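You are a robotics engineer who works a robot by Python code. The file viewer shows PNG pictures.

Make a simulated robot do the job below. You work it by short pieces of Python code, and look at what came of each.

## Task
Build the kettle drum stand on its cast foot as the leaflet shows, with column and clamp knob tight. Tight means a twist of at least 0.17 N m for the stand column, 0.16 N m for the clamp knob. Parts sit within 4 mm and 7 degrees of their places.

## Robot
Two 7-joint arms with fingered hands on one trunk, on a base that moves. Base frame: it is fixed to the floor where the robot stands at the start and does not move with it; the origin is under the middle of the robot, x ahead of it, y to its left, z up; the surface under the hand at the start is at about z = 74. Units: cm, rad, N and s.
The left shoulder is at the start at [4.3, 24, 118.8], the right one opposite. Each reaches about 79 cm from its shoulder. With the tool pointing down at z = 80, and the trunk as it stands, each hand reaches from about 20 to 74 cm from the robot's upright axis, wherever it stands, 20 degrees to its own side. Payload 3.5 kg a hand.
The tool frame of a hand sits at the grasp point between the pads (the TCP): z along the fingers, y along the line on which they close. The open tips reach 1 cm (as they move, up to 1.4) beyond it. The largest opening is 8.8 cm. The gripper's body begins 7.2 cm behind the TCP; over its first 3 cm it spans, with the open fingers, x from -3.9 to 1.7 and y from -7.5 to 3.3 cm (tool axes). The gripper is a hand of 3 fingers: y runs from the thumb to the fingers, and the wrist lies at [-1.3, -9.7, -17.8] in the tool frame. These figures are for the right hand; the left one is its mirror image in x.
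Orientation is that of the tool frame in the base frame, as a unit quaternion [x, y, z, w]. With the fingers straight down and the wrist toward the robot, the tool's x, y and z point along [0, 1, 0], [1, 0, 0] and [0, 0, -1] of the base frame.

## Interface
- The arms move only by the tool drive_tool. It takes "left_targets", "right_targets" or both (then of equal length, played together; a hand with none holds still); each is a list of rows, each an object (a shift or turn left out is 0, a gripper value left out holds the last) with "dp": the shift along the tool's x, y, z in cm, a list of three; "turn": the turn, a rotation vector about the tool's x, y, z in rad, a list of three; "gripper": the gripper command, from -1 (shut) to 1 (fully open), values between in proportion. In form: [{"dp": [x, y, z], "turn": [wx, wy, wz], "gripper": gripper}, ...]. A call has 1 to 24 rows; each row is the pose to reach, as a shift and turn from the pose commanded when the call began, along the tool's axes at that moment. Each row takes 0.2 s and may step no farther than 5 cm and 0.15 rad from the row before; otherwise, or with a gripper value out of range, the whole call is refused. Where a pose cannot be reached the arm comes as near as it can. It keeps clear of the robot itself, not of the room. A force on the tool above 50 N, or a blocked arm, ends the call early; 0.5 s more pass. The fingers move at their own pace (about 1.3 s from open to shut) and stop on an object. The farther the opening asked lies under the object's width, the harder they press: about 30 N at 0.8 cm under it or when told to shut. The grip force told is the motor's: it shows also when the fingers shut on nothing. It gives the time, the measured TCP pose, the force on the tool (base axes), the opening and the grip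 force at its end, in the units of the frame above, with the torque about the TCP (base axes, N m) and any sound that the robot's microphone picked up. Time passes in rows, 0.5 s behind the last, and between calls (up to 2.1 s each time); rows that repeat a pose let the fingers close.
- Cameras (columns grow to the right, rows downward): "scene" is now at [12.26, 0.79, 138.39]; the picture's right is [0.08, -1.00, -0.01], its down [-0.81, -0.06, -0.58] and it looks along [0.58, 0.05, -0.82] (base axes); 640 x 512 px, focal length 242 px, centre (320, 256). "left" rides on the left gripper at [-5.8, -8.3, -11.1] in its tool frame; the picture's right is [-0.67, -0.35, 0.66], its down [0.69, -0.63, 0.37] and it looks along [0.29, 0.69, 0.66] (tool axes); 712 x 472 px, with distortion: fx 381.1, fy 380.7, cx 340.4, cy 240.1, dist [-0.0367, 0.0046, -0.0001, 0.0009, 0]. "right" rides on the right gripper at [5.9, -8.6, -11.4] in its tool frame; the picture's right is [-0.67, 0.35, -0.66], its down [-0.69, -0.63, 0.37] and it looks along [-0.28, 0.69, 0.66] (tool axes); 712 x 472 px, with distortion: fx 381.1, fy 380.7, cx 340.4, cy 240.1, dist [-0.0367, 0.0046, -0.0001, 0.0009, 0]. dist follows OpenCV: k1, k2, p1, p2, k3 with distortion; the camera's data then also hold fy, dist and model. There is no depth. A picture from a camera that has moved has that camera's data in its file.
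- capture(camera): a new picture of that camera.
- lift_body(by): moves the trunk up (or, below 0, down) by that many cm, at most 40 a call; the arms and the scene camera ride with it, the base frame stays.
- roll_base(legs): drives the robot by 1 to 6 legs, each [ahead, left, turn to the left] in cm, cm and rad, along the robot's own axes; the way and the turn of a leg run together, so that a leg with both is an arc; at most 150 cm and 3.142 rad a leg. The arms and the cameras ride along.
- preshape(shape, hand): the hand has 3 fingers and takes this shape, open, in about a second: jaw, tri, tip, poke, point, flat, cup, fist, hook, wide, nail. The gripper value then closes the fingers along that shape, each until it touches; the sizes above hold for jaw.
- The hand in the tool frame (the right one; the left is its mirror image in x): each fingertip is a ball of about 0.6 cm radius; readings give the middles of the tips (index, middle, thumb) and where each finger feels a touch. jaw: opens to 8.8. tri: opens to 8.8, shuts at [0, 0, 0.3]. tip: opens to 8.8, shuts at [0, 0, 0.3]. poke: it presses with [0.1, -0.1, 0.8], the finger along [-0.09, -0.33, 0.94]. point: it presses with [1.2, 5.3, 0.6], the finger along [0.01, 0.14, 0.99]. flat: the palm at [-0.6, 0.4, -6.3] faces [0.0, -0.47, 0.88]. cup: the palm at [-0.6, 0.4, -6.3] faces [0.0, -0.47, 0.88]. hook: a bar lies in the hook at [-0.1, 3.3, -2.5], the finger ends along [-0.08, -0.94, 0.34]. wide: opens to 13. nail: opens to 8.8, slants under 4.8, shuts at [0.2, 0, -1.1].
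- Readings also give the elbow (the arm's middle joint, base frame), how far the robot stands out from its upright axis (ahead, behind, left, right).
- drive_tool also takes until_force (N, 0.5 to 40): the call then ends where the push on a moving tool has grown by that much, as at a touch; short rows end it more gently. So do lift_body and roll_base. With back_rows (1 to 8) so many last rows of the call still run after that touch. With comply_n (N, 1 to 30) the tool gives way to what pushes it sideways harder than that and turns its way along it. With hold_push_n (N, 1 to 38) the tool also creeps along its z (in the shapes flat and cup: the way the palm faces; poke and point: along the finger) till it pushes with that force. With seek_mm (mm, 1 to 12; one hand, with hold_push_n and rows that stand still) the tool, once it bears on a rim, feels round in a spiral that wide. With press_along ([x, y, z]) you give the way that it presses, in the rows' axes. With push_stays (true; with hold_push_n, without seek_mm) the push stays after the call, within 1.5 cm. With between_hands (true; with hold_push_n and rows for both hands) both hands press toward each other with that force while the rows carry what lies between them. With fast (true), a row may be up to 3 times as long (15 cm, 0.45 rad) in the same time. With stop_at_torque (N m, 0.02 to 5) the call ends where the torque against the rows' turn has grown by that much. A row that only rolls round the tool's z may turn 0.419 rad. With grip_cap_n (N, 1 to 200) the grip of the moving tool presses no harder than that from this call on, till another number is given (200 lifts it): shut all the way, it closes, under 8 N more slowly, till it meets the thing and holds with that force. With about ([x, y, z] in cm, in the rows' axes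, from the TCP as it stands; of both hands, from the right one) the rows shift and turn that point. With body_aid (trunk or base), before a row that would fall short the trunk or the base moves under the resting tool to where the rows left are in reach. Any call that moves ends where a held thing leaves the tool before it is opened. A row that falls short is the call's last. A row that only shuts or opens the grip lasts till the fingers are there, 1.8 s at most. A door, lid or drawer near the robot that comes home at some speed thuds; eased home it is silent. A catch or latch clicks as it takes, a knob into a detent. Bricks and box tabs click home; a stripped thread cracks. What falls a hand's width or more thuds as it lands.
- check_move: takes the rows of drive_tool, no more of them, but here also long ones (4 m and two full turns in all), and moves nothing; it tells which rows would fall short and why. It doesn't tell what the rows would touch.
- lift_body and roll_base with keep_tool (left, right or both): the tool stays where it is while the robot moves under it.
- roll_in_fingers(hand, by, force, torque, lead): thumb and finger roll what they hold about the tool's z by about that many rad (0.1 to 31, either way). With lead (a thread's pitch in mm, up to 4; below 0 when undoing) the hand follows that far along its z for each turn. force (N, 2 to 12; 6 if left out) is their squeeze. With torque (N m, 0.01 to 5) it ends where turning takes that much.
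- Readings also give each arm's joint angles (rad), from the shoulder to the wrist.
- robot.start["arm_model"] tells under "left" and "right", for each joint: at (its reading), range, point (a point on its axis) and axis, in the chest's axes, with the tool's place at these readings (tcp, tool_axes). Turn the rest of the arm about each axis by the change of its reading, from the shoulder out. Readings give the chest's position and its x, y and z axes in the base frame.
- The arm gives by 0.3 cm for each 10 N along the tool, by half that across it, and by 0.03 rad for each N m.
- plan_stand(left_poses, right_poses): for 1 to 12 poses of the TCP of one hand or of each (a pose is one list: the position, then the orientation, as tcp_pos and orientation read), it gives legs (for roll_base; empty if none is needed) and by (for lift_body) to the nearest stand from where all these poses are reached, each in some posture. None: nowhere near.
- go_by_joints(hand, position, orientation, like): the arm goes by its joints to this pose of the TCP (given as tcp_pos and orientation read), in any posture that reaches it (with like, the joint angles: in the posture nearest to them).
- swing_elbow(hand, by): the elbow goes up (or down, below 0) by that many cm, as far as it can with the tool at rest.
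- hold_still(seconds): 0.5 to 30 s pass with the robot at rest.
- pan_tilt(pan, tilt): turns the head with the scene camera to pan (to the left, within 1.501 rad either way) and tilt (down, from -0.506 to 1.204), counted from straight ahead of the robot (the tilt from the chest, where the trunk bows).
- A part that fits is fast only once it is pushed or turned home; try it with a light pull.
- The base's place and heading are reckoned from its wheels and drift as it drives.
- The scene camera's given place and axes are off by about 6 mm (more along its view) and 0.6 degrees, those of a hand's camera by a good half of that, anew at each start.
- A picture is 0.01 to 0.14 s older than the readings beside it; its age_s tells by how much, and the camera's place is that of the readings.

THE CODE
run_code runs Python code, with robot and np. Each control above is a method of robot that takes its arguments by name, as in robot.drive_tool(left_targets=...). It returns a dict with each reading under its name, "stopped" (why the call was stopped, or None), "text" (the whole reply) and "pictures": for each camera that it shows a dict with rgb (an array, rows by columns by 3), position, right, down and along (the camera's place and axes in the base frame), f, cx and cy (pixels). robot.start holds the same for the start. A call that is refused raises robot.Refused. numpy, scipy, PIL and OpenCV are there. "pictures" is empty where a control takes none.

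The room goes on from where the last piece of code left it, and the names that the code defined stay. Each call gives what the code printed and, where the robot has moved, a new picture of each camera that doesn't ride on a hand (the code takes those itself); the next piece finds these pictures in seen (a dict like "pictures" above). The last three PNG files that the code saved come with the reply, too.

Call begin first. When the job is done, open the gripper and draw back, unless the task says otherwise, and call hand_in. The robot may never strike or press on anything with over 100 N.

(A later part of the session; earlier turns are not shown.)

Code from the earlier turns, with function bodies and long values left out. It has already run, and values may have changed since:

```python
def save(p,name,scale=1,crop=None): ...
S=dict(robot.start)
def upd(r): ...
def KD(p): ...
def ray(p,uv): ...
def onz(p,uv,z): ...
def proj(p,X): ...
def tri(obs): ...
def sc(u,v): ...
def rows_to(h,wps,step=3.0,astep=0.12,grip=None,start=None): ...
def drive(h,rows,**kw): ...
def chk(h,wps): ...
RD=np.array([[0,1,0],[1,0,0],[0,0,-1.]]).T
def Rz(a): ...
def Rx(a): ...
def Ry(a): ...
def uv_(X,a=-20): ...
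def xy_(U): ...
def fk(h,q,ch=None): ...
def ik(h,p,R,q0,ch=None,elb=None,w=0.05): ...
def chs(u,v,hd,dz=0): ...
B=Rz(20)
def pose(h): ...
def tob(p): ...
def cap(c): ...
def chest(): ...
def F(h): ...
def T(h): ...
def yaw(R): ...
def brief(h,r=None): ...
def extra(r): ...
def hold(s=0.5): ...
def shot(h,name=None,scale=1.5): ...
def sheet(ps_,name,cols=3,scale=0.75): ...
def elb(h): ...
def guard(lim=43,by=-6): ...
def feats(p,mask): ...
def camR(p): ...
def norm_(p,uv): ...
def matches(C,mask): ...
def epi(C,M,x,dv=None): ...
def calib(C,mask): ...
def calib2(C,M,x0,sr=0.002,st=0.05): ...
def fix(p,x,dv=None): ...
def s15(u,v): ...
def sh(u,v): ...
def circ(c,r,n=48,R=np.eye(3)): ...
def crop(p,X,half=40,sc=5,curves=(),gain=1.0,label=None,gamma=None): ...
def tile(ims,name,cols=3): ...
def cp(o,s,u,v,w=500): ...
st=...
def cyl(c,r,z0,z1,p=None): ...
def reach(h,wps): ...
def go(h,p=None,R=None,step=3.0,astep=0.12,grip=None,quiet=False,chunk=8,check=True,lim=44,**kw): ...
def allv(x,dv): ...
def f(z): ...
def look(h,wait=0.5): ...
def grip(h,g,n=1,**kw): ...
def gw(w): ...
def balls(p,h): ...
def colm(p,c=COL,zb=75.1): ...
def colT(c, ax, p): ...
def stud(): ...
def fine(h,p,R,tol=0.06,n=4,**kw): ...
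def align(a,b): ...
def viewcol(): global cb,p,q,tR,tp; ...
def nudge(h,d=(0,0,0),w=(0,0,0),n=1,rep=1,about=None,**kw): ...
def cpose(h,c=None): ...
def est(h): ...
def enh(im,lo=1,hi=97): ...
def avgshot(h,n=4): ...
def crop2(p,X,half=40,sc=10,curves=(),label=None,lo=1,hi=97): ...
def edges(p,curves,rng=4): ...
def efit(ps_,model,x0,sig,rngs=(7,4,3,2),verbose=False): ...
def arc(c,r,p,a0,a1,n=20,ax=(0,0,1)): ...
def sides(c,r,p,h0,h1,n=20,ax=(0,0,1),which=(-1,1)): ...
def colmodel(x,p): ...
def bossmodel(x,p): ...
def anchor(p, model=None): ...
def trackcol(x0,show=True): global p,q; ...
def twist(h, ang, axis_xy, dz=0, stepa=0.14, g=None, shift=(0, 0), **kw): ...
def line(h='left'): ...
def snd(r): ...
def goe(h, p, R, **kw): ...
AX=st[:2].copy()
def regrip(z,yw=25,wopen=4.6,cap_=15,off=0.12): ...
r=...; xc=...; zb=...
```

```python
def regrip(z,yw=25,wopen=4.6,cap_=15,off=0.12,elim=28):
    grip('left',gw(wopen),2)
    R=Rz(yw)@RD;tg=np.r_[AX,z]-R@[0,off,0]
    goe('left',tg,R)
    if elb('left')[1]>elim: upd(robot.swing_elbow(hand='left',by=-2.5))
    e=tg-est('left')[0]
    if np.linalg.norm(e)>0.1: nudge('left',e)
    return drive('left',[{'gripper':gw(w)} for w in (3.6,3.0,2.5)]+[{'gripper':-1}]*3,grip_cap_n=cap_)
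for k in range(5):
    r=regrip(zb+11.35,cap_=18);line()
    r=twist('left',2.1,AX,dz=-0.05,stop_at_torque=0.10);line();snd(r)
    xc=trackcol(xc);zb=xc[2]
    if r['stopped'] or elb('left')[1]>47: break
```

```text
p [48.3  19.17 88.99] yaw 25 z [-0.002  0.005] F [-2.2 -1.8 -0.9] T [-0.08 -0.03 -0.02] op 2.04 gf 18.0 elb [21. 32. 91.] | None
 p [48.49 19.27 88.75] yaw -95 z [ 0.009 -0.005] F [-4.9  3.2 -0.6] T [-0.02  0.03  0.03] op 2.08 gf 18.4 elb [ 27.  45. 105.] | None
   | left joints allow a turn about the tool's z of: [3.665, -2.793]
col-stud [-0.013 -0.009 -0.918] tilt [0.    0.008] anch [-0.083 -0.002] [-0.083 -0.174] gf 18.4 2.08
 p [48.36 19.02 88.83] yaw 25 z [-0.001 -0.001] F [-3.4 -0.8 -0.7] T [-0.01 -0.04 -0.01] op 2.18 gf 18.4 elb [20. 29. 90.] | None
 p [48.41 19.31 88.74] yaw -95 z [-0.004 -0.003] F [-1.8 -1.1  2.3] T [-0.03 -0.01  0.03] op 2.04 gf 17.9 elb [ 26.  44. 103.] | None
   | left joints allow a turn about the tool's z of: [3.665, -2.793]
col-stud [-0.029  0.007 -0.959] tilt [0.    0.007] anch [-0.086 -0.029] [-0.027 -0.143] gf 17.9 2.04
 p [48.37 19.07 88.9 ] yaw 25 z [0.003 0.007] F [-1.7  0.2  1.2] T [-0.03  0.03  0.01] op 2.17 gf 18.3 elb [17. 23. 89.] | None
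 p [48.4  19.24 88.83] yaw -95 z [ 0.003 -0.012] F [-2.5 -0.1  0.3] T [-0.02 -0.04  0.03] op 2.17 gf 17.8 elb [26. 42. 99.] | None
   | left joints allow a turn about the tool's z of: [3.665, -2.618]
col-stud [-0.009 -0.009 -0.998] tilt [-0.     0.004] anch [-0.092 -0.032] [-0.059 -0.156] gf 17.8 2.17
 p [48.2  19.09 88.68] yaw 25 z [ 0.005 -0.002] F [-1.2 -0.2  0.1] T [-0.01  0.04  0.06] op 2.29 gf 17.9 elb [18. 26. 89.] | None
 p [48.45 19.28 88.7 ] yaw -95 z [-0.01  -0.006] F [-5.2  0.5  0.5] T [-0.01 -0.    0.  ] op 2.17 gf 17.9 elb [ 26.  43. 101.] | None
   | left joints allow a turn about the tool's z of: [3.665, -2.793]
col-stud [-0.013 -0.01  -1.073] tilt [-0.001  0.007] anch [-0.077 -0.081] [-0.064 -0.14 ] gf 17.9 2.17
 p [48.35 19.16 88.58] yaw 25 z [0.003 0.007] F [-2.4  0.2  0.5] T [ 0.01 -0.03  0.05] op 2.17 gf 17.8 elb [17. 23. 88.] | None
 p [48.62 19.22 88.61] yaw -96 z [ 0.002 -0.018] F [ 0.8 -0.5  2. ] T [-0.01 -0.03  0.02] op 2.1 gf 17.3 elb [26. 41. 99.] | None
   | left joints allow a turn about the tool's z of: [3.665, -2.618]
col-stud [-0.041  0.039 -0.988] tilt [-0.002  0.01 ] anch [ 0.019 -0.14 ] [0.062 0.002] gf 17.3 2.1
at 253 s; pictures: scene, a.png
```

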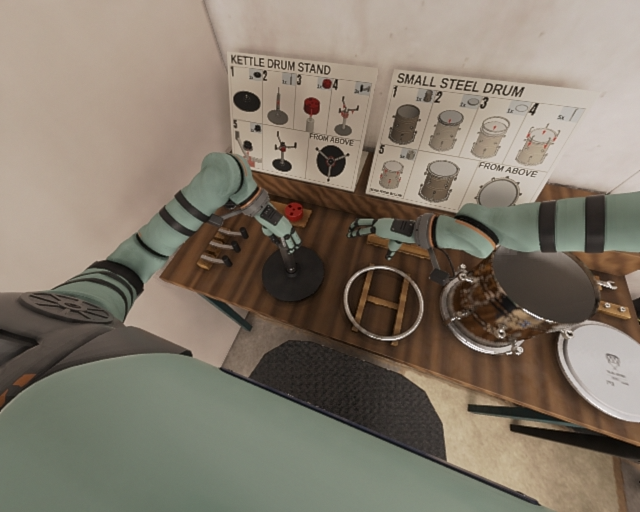

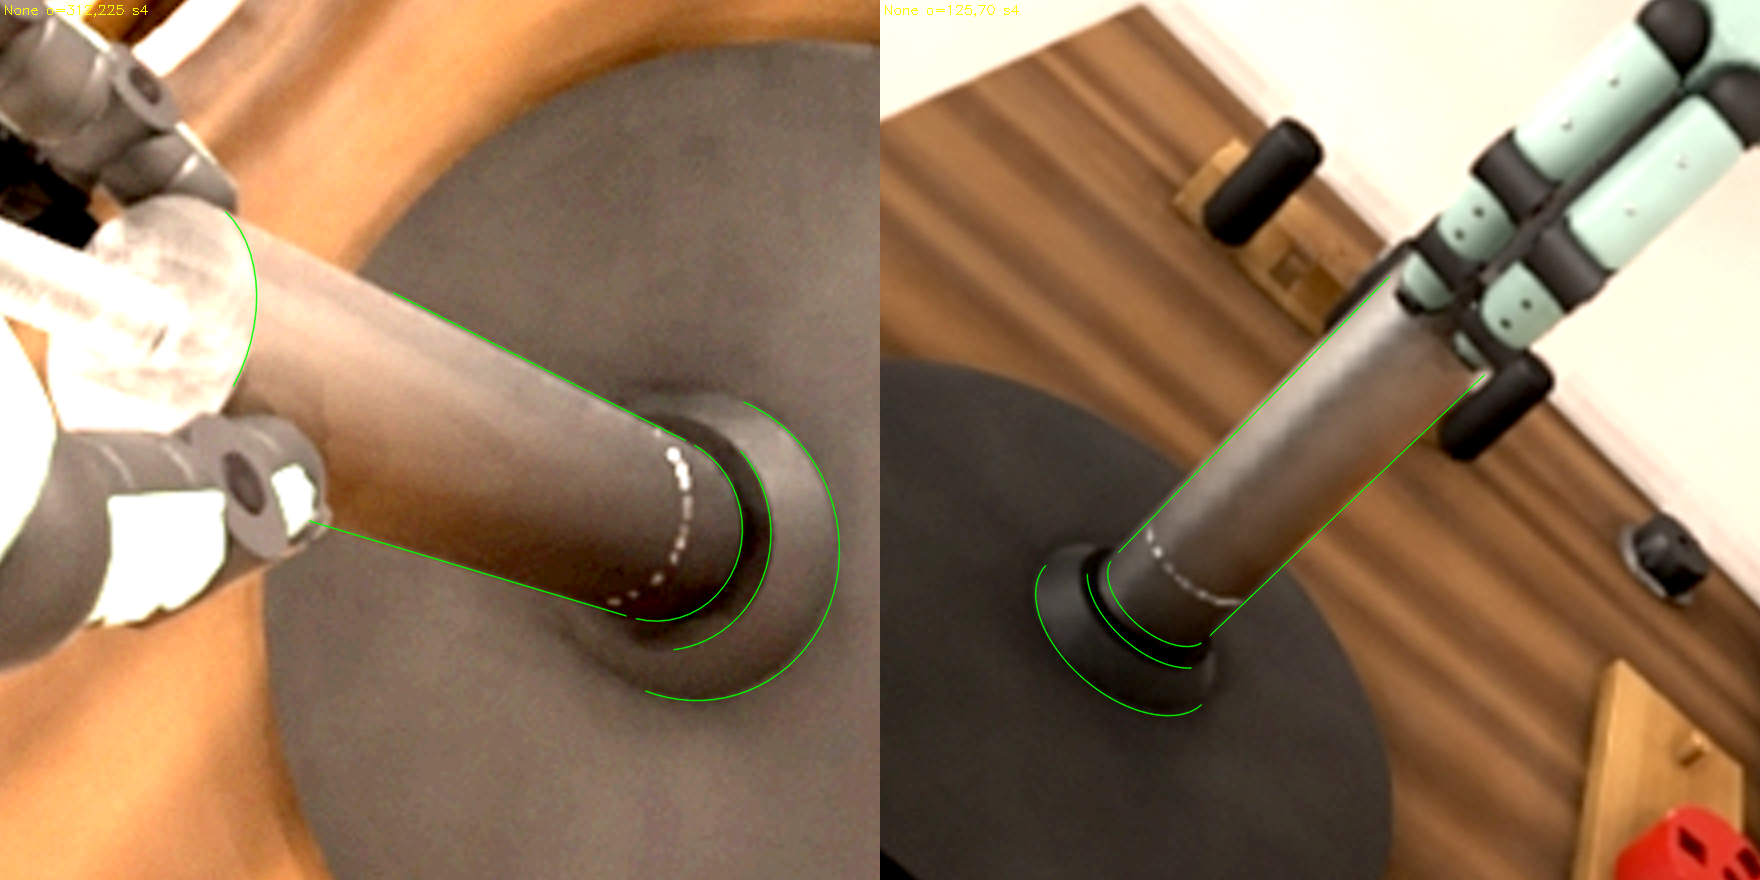

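```python
zb=st[2]-1.1
for k in range(5):
    r=regrip(zb+11.35,cap_=20,elim=29.5);line()
    r=twist('left',2.1,AX,dz=-0.04,stop_at_torque=0.10,stepa=0.11);line();snd(r)
    xc=trackcol(xc);zb=max(zb-0.045,st[2]-1.25)
    if r['stopped'] or elb('left')[1]>47 or T('left')[2]>0.08: break
extra(r)
```

```text
p [48.3  18.98 88.69] yaw 25 z [-0.001  0.006] F [-1.6  0.2  0.8] T [-0.01 -0.    0.02] op 2.17 gf 19.7 elb [18. 26. 89.] | None
 p [48.42 19.3  88.71] yaw -95 z [ 0.008 -0.006] F [-3.  -1.   0.4] T [-0.08  0.01 -0.01] op 2.16 gf 20.3 elb [ 26.  43. 101.] | None
   | left joints allow a turn about the tool's z of: [3.665, -2.793]
col-stud [-0.049  0.035 -1.23 ] tilt [0.004 0.   ] anch [ 0.004 -0.132] [0.031 0.013] gf 20.3 2.16
 p [48.18 19.12 88.68] yaw 25 z [-0.002 -0.   ] F [-1.8 -1.3  0.2] T [ 0.03 -0.03  0.02] op 2.21 gf 20.4 elb [19. 27. 90.] | None
 p [48.61 19.34 88.6 ] yaw -95 z [ 0.006 -0.001] F [-4.3  1.6  0.5] T [-0.    0.03  0.01] op 2.24 gf 20.3 elb [ 26.  43. 101.] | None
   | left joints allow a turn about the tool's z of: [3.665, -2.793]
col-stud [-0.032  0.021 -1.249] tilt [-0.002  0.001] anch [ 0.062 -0.028] [ 0.004 -0.039] gf 20.3 2.24
 p [48.31 19.19 88.67] yaw 25 z [-0.009  0.003] F [-1.9 -2.4 -0.2] T [-0.02 -0.02  0.02] op 2.18 gf 19.9 elb [19. 29. 90.] | None
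 p [48.63 19.22 88.64] yaw -95 z [0.011 0.003] F [-1.2 -0.5  1.3] T [-0.06 -0.04  0.17] op 2.05 gf 20.2 elb [ 26.  44. 103.] | stopped in row 20 (left hand): the torque grew by the amount asked; the commanded pose is now the measured one
   | left joints allow a turn about the tool's z of: [3.665, -2.793]
col-stud [-0.058  0.039 -1.248] tilt [0.002 0.005] anch [-0.036 -0.062] [0.063 0.003] gf 20.2 2.05
   | left_touch: [[-0.62, 1.42, 0.34], [0.48, 1.31, 0.63], [-0.21, -1.17, 0.17]]
   | left joints allow a turn about the tool's z of: [3.665, -2.793]
   | stopped in row 20 (left hand): the torque grew by the amount asked; the commanded pose is now the measured one
at 289 s; pictures: scene, a.png
```

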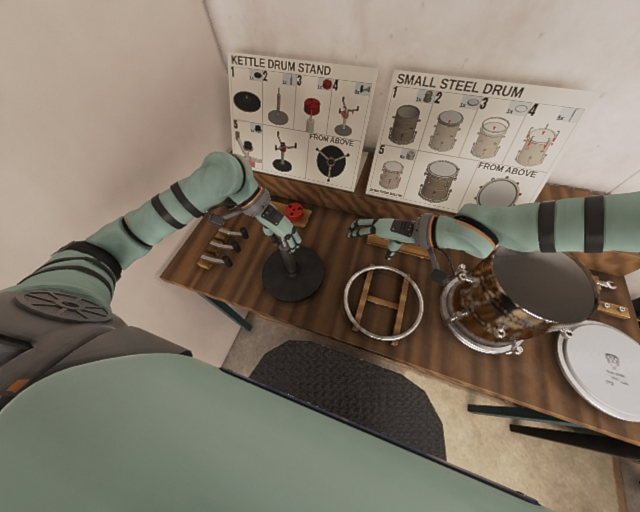

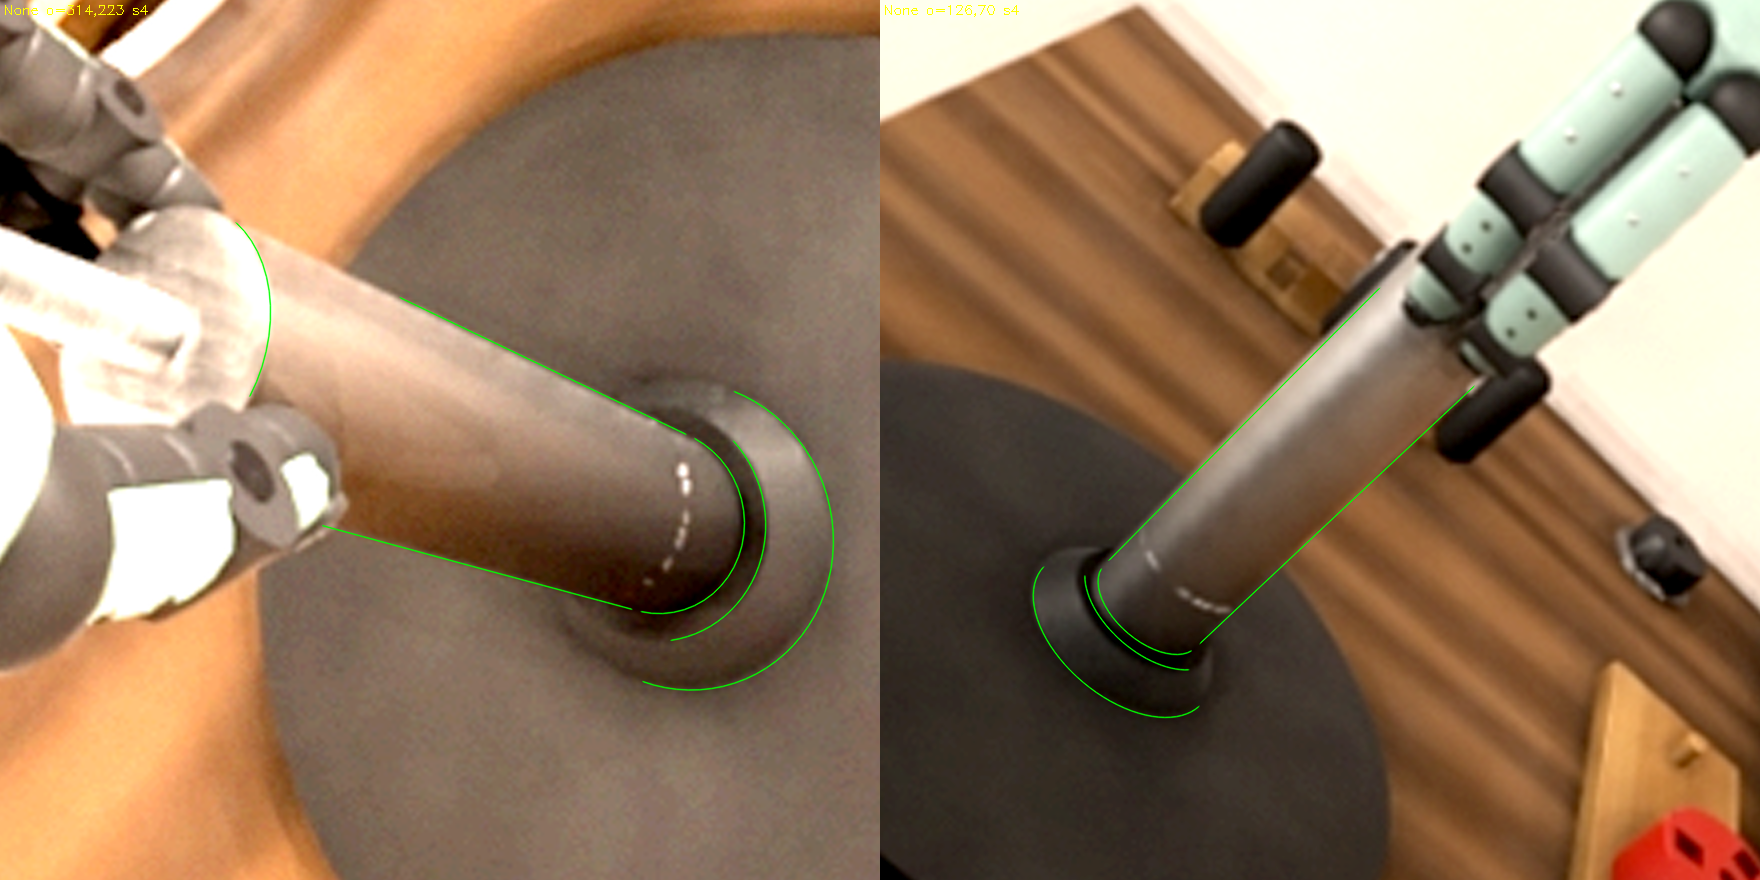

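```python
def meanT(h,n=5):
    ts=[];fs=[]
    for i in range(n): hold(0.5);ts.append(T(h));fs.append(F(h))
    return np.mean(ts,0),np.mean(fs,0)
print('held',meanT('left'))
grip('left',gw(4.6),2);print('open',meanT('left'))
r=regrip(zb+11.3,yw=0,cap_=32,elim=34);line();print('gripped',meanT('left',4))
for i in range(14):
    r=twist('left',0.05,AX,stop_at_torque=0.2);t,f=meanT('left',3);print(i,'yaw %.1f'%yaw(est('left')[1]),t,f,S['left_gripper_force'],S['left_fingertips'],r['stopped']);snd(r) if 'allow' not in r['text'] else None
    if any(w in r['text'] for w in('crack','sound')): extra(r)
    if t[2]>0.255: break
```

```text
held (array([-0.093, -0.038,  0.168]), array([-2.428, -0.288,  1.74 ]))
open (array([-0.006, -0.006, -0.012]), array([ 0.362, -0.06 , -0.1  ]))
 p [48.14 19.19 88.39] yaw 0 z [0.007 0.002] F [-2.3 -1.2 -0.3] T [-0.    0.01  0.  ] op 2.11 gf 30.2 elb [18. 35. 92.] | None
gripped (array([-0.005,  0.006,  0.035]), array([-2.044,  0.134,  0.425]))
0 yaw -2.5 [ 0.054 -0.062  0.157] [-1.145  1.782  1.733] 30.1 [[-0.95, 1.7, 0.29], [0.68, 1.62, 0.33], [-0.17, -1.43, 0.2]] None
1 yaw -5.0 [ 0.083 -0.034  0.183] [-0.9    1.304  1.867] 29.7 [[-0.58, 1.81, 0.31], [0.76, 1.71, 0.36], [-0.2, -1.52, 0.19]] None
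2 yaw -8.3 [ 0.064 -0.118  0.183] [-0.681 -0.177  0.967] 29.8 [[-0.55, 1.76, 0.21], [0.76, 1.71, 0.36], [-0.12, -1.54, 0.18]] None
3 yaw -10.7 [ 0.077 -0.096  0.26 ] [-0.362  0.117  1.033] 30.0 [[-0.55, 1.76, 0.21], [0.76, 1.71, 0.36], [0.07, -1.49, 0.22]] None
at 313 s; pictures: scene
```

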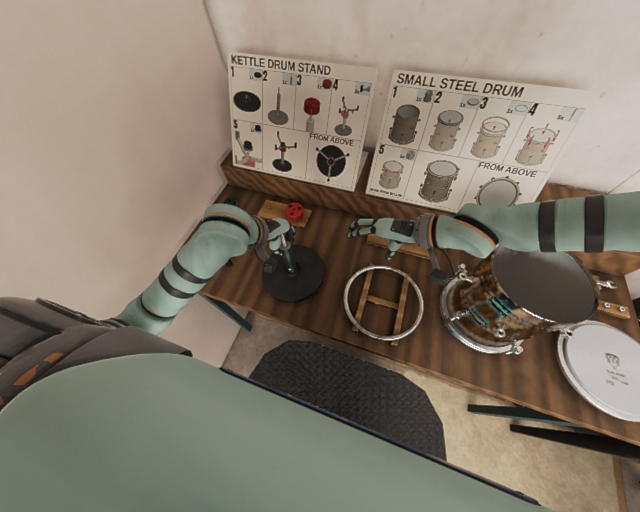

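```python
t,f=meanT('left',6);print(t,f)
if t[2]<0.245:
    for i in range(3):
        r=twist('left',0.05,AX,stop_at_torque=0.15);t,f=meanT('left',5);print('yaw %.1f'%yaw(est('left')[1]),t,f,r['stopped']);extra(r)
        if t[2]>0.245: break
grip('left',gw(5.5),2);line()
p0,R0=est('left')
go('left',p0+[0,0,9],R0,step=1.5,until_force=5)
hb=np.array([68.2,26.84,77.62])
go('left',[60,24,97],RD,quiet=True)
go('left',[63,24,88],Rz(10)@RD);H1=look('left');save(H1,'a.png',1.5)
```

```text
[ 0.046 -0.146  0.273] [-0.891 -1.548  0.967]
 p [48.25 19.32 88.35] yaw -11 z [ 0.002 -0.004] F [ 0.5 -0.3  0.5] T [ 0.01  0.03 -0.03] op 5.39 gf 0.1 elb [18. 37. 94.] | None
Traceback (most recent call last):
  File "code42", line 9, in <module>
    go('left',p0+[0,0,9],R0,step=1.5,until_force=5)
    ~~^^^^^^^^^^^^^^^^^^^^^^^^^^^^^^^^^^^^^^^^^^^^^
  File "code20", line 12, in go
    if not ok: raise RuntimeError(t)
               ^^^^^^^^^^^^^^^^^^^^^
RuntimeError: left hand would fall short: row 1 (row 1: joint 4 at its end (1 is at the shoulder); short by 0.8 cm and 0.0 rad; another posture of the arm reaches the last pose; with body_aid the robot looks for a place from which the rows are in reach)
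at 318 s; pictures: scene
```

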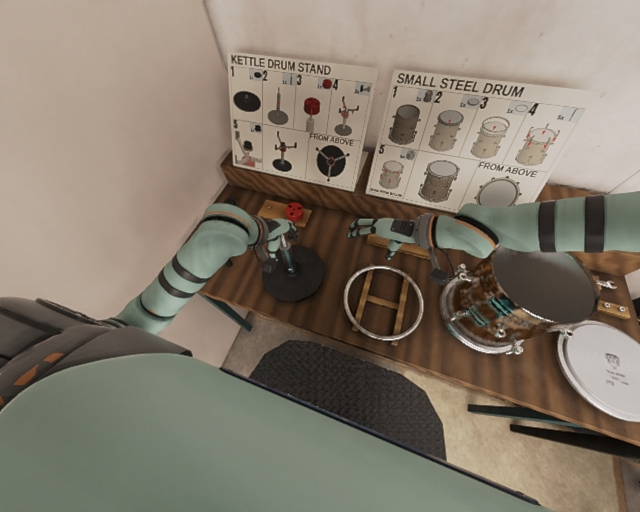

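```python
go('left',p0+[0,0,4.2],R0,step=1.5,until_force=5)
go('left',p0+[0,0,4.2]+R0[:,0]*6,R0,step=1.5,until_force=5)
hb=np.array([68.2,26.84,77.62])
go('left',[60,28,94],RD,quiet=True)
go('left',[65,26,87],RD);H1=look('left');save(H1,'a.png',1.5)
go('left',[66,28,85],Rz(-35)@RD);H2=look('left')
go('left',[67,25,85],Rz(25)@RD);H3=look('left')
tile([crop2(c,hb-[0,0,1],70,5,[circ(hb,2.3),circ(hb,0.45),circ(hb-[0,0,2.5],2.3)],hi=99.5) for c in(H1,H2,H3)],'b.png')
```

```text
left p [48.347 19.236 92.53 ] yaw -11.2 z [ 0.003 -0.003 -1.   ] F [ 1.2  0.3 -0.4] T [-0.029  0.021  0.01 ] open 5.39 gf 0.1 elb [21. 38. 95.] stop None
   err [ 0.095 -0.083 -0.019] 0.001
left p [49.505 25.116 92.46 ] yaw -11.2 z [ 0.003 -0.003 -1.   ] F [0.2 0.5 0.1] T [-0.022  0.003  0.01 ] open 5.39 gf 0.0 elb [18. 41. 96.] stop None
   err [ 0.095 -0.089 -0.07 ] 0.001
left p [64.958 25.728 87.02 ] yaw -0.2 z [-0.008 -0.001 -1.   ] F [ 0.  -0.3  0.5] T [ 0.002  0.054 -0.02 ] open 5.39 gf 0.0 elb [29. 36. 96.] stop None
   err [-0.042 -0.272  0.02 ] 0.009
left p [66.072 28.252 85.02 ] yaw -35.1 z [ 0.008 -0.001 -1.   ] F [0.1 0.3 0.4] T [-0.016  0.015 -0.01 ] open 5.39 gf 0.0 elb [30. 38. 99.] stop None
   err [0.072 0.252 0.02 ] 0.009
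left p [67.06  24.982 85.08 ] yaw 24.9 z [-0.003  0.003 -1.   ] F [0.  0.2 0.6] T [0.015 0.016 0.02 ] open 5.39 gf 0.0 elb [31. 30. 95.] stop None
   err [ 0.06  -0.018  0.08 ] 0.005
at 331 s; pictures: scene, a.png
```

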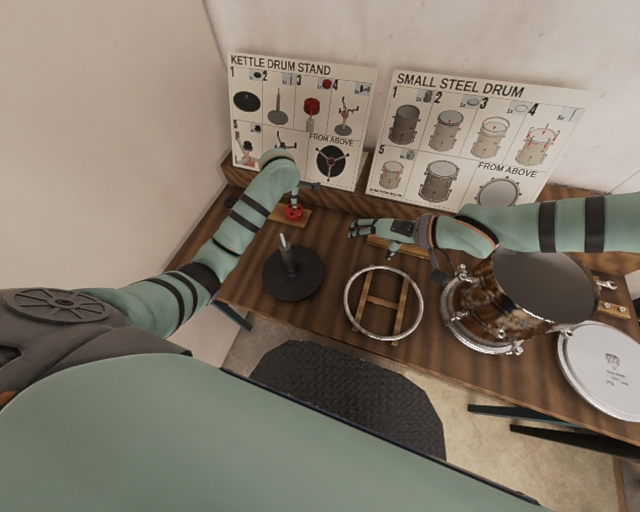

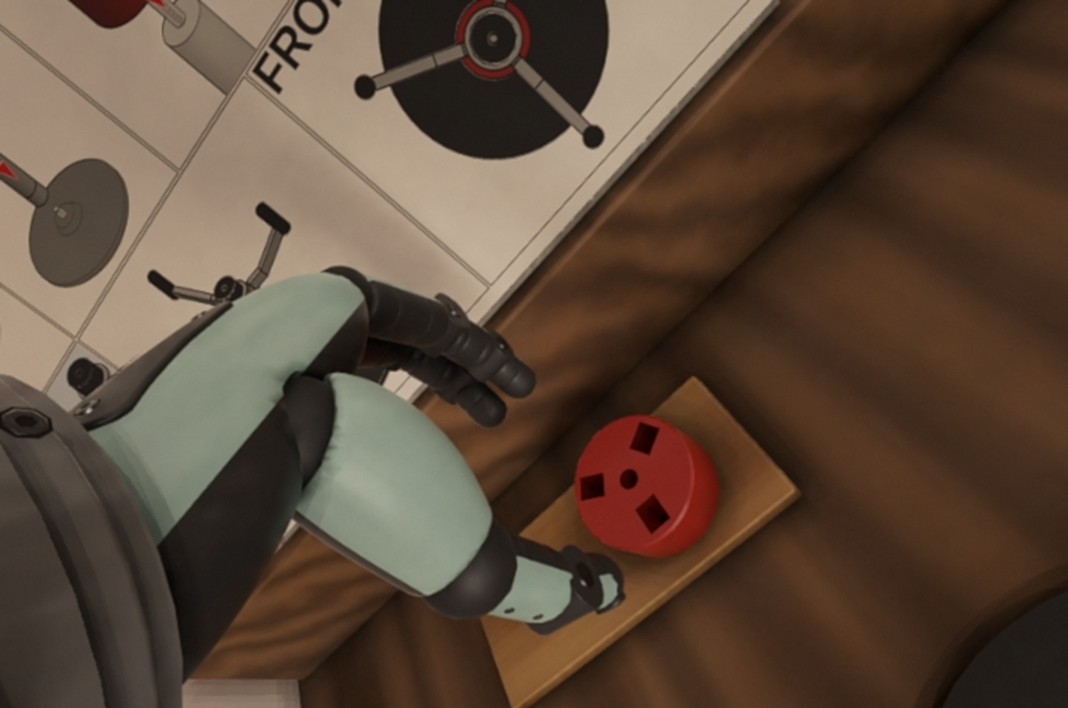

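View /workdir/runs/start0/b.png

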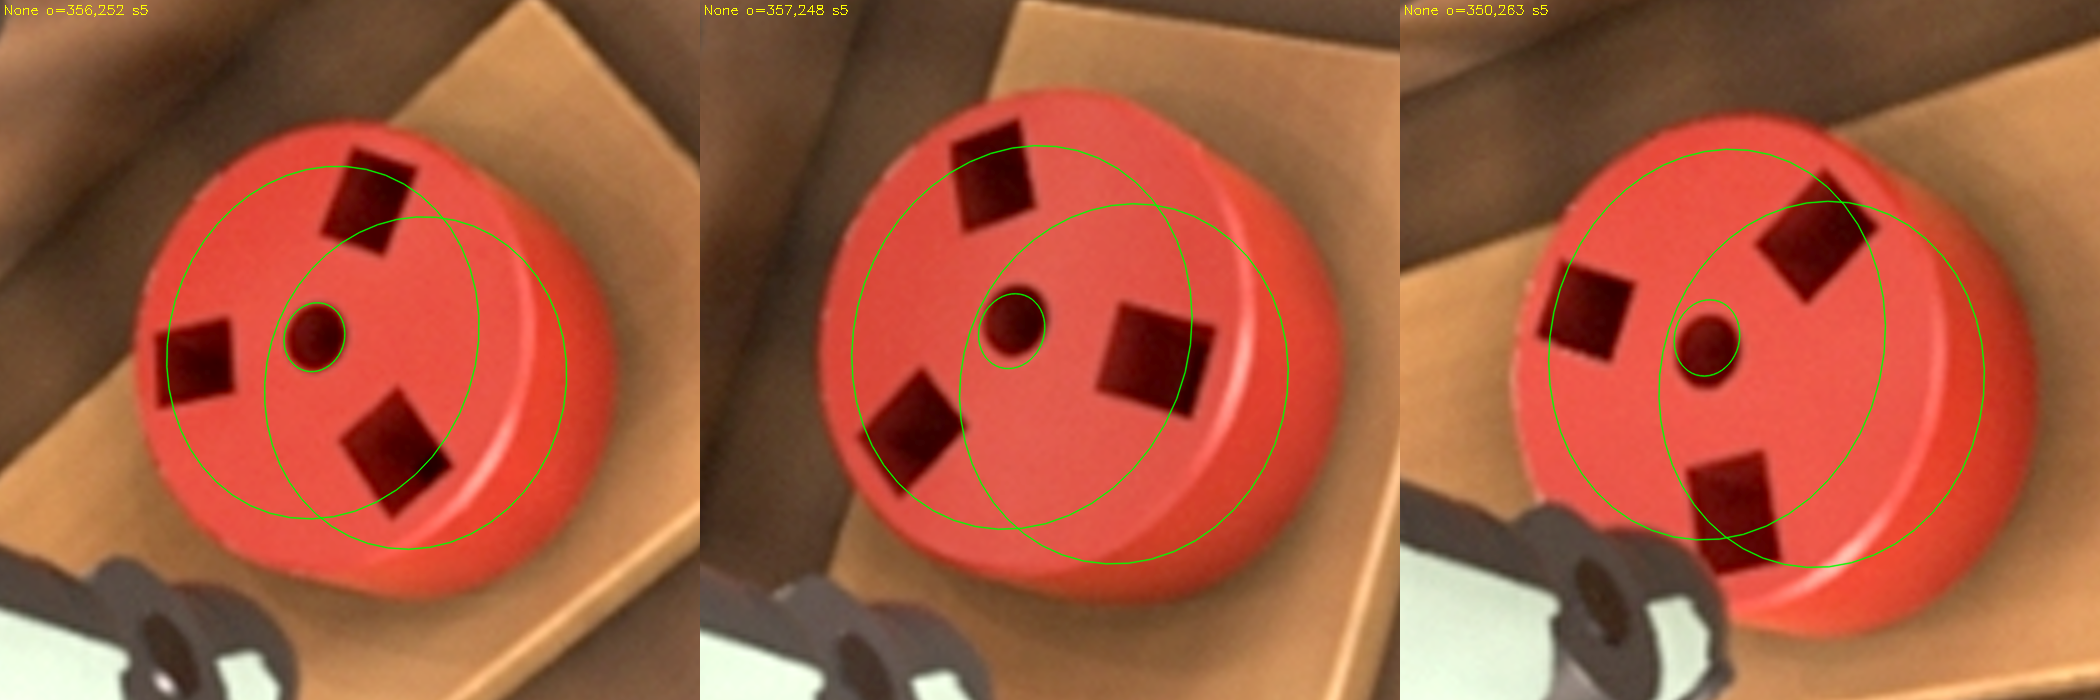

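```python
cs=[]
for a,b,c in [((354,147),(1020,120),(1824,168)),((417,168),(1035,208),(1879,228)),((384,256),(966,232),(1807,304)),((321,235),(950,147),(1756,242))]:
    pass
pts={'A':[(354,147),(417,168),(384,256),(321,235)],'B':[(155,335),(230,317),(235,392),(160,409)],'C':[(399,386),(453,464),(393,519),(339,440)]}
for k,v in pts.items():
    X=np.array([onz(H1,cp((356,252),5,u,w,700),77.62) for u,w in v]);c=X.mean(0)-hb;print(k,c,np.linalg.norm(c[:2]),np.degrees(np.arctan2(c[1],c[0])),[round(np.linalg.norm(X[i]-X[i-1]),2) for i in range(4)])
def seg(a,b,n=6,m=0.15): return np.array(a)+np.linspace(m,1-m,n)[:,None]*(np.array(b)-np.array(a))
def sock(c,th,rs,hs,Rm=np.eye(3)):
    e=Rm@np.array([np.cos(th),np.sin(th),0]);t=Rm@np.array([-np.sin(th),np.cos(th),0]);o=c+rs*e
    K=[o+hs*(a*e+b*t) for a,b in((1,1),(1,-1),(-1,-1),(-1,1))];return [seg(K[i-1],K[i]) for i in range(4)]
def hubfull(x,p):
    c=x[:3];cs=[circ(c,x[6],20),arc(c-[0,0,0.1],x[7],p,120,240,16),arc(c-[0,0,x[8]],x[7],p,-50,50,16)]
    for k in range(3): cs+=sock(c,x[3]+k*2*np.pi/3,x[4],x[5])
    return cs
```

```text
A [ 0.97  -1.632  0.   ] 1.8987900980199306 -59.275694456746706 [np.float64(1.25), np.float64(1.01), np.float64(1.22), np.float64(1.0)]
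B [0.858 1.633 0.   ] 1.8451069980782628 62.2852892681215 [np.float64(1.04), np.float64(1.22), np.float64(1.02), np.float64(1.2)]
C [-1.916 -0.097  0.   ] 1.9188593581616058 -177.08752805321933 [np.float64(1.05), np.float64(1.21), np.float64(1.02), np.float64(1.24)]
at 331 s; pictures: none, as the robot has not moved
```

```python
def sock(c,th,rs,hr,ht,Rm=np.eye(3)):
    e=Rm@np.array([np.cos(th),np.sin(th),0]);t=Rm@np.array([-np.sin(th),np.cos(th),0]);o=c+rs*e
    K=[o+hr*a*e+ht*b*t for a,b in((1,1),(1,-1),(-1,-1),(-1,1))];return [seg(K[i-1],K[i]) for i in range(4)]
def hubfull(x,p):
    c=x[:3];cs=[circ(c,x[7],20),arc(c-[0,0,0.1],x[8],p,120,240,16),arc(c-[0,0,x[9]],x[8],p,-50,50,16)]
    for k in range(3): cs+=sock(c,x[3]+k*2*np.pi/3,x[4],x[5],x[6])
    return cs
for c in(H1,H2,H3): print(efit([c],hubfull,[68.2,26.84,77.62,np.radians(62),1.89,.61,.51,.45,2.95,2.45],[.3,.3,.001,.1,.1,.1,.1,.1,.2,.3],(5,3,2),True))
xh=efit([H1,H2,H3],hubfull,[68.2,26.84,77.62,np.radians(62),1.89,.61,.51,.45,2.95,2.45],[.3,.3,.3,.1,.1,.1,.1,.1,.2,.3],(5,3,2),True);print(xh)
go('left',[64,32,90],RD,quiet=True)
go('left',[58,42,90],Rz(10)@RD);A1=look('left')
go('left',[50,42,88],Rz(15)@RD);A2=look('left')
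go('left',[46,43,87],Rz(-10)@RD);A3=look('left')
sheet([A1,A2,A3],'a.png',2,1.4)
```

```text
fit med 0.01
[68.188 26.82  77.62   1.079  1.897  0.604  0.507  0.418  2.935  2.497]
  fit med 0.02
[68.2   26.708 77.62   1.077  1.89   0.606  0.508  0.414  2.937  2.48 ]
  fit med 0.04
[68.041 26.85  77.62   1.079  1.896  0.609  0.503  0.415  2.953  2.434]
  fit med 0.23
[68.007 26.72  77.894  1.08   1.865  0.596  0.499  0.407  2.902  2.449]
left p [57.683 42.119 90.01 ] yaw 10.2 z [-0.003 -0.005 -1.   ] F [0.4 0.  0.1] T [ 0.028  0.01  -0.03 ] open 5.39 gf 0.1 elb [21. 42. 98.] stop None
   err [-0.317  0.119  0.01 ] 0.007
left p [50.226 41.906 88.02 ] yaw 15.1 z [ 0.01   0.002 -1.   ] F [-0.6 -0.3 -0.6] T [ 0.022 -0.003 -0.01 ] open 5.39 gf 0.1 elb [13. 41. 96.] stop None
   err [ 0.226 -0.094  0.02 ] 0.01
left p [45.948 43.105 87.1  ] yaw -10.2 z [ 0.006  0.    -1.   ] F [-0.3  0.5  0.1] T [ 0.02  -0.025  0.02 ] open 5.39 gf 0.0 elb [ 8. 43. 99.] stop None
   err [-0.052  0.105  0.1  ] 0.006
at 337 s; pictures: scene, a.png
```

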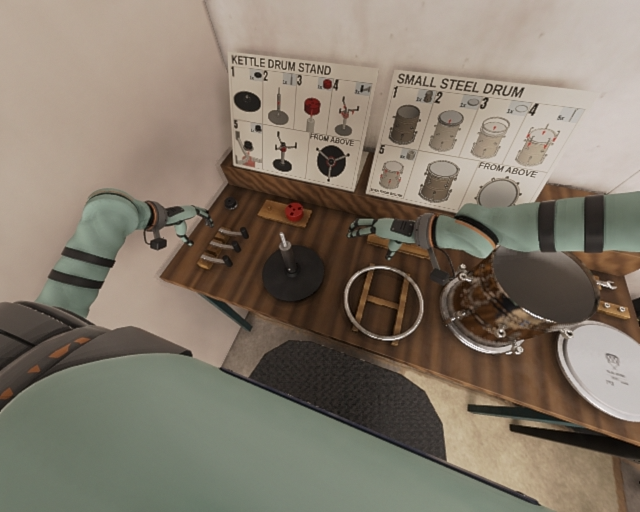

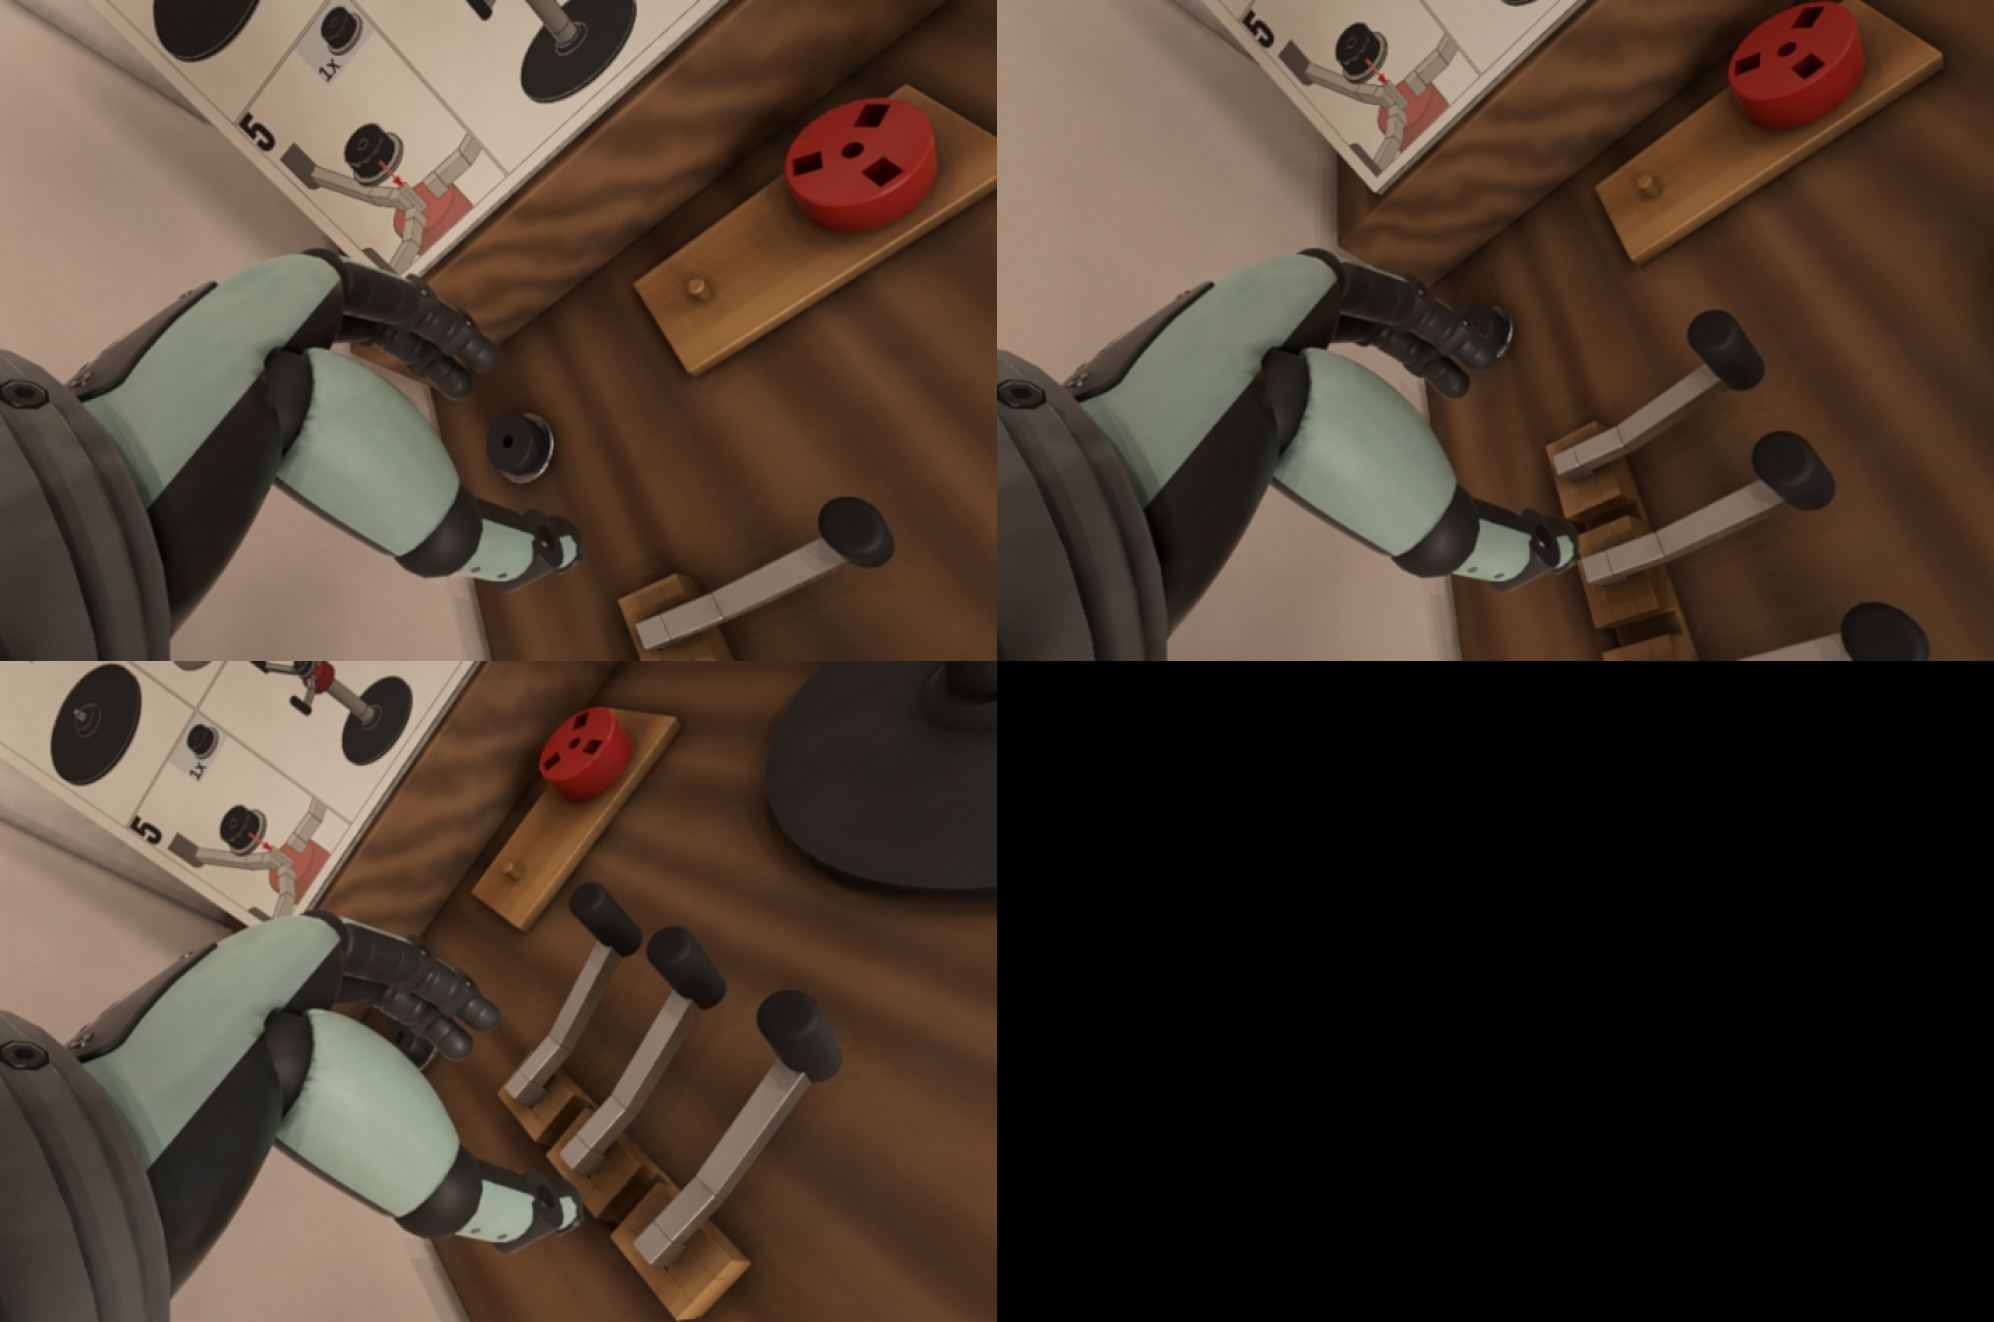

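```python
tile([crop(A2,(480,320),125,4,gamma=0.7),crop(A3,(490,300),125,4,gamma=0.7)],'a.png',2)
tile([crop(A3,(470,370),100,5,gamma=0.7),crop(A1,(540,400),100,5,gamma=0.7)],'c.png',2)
```

```text
at 337 s; pictures: a.png, c.png
```

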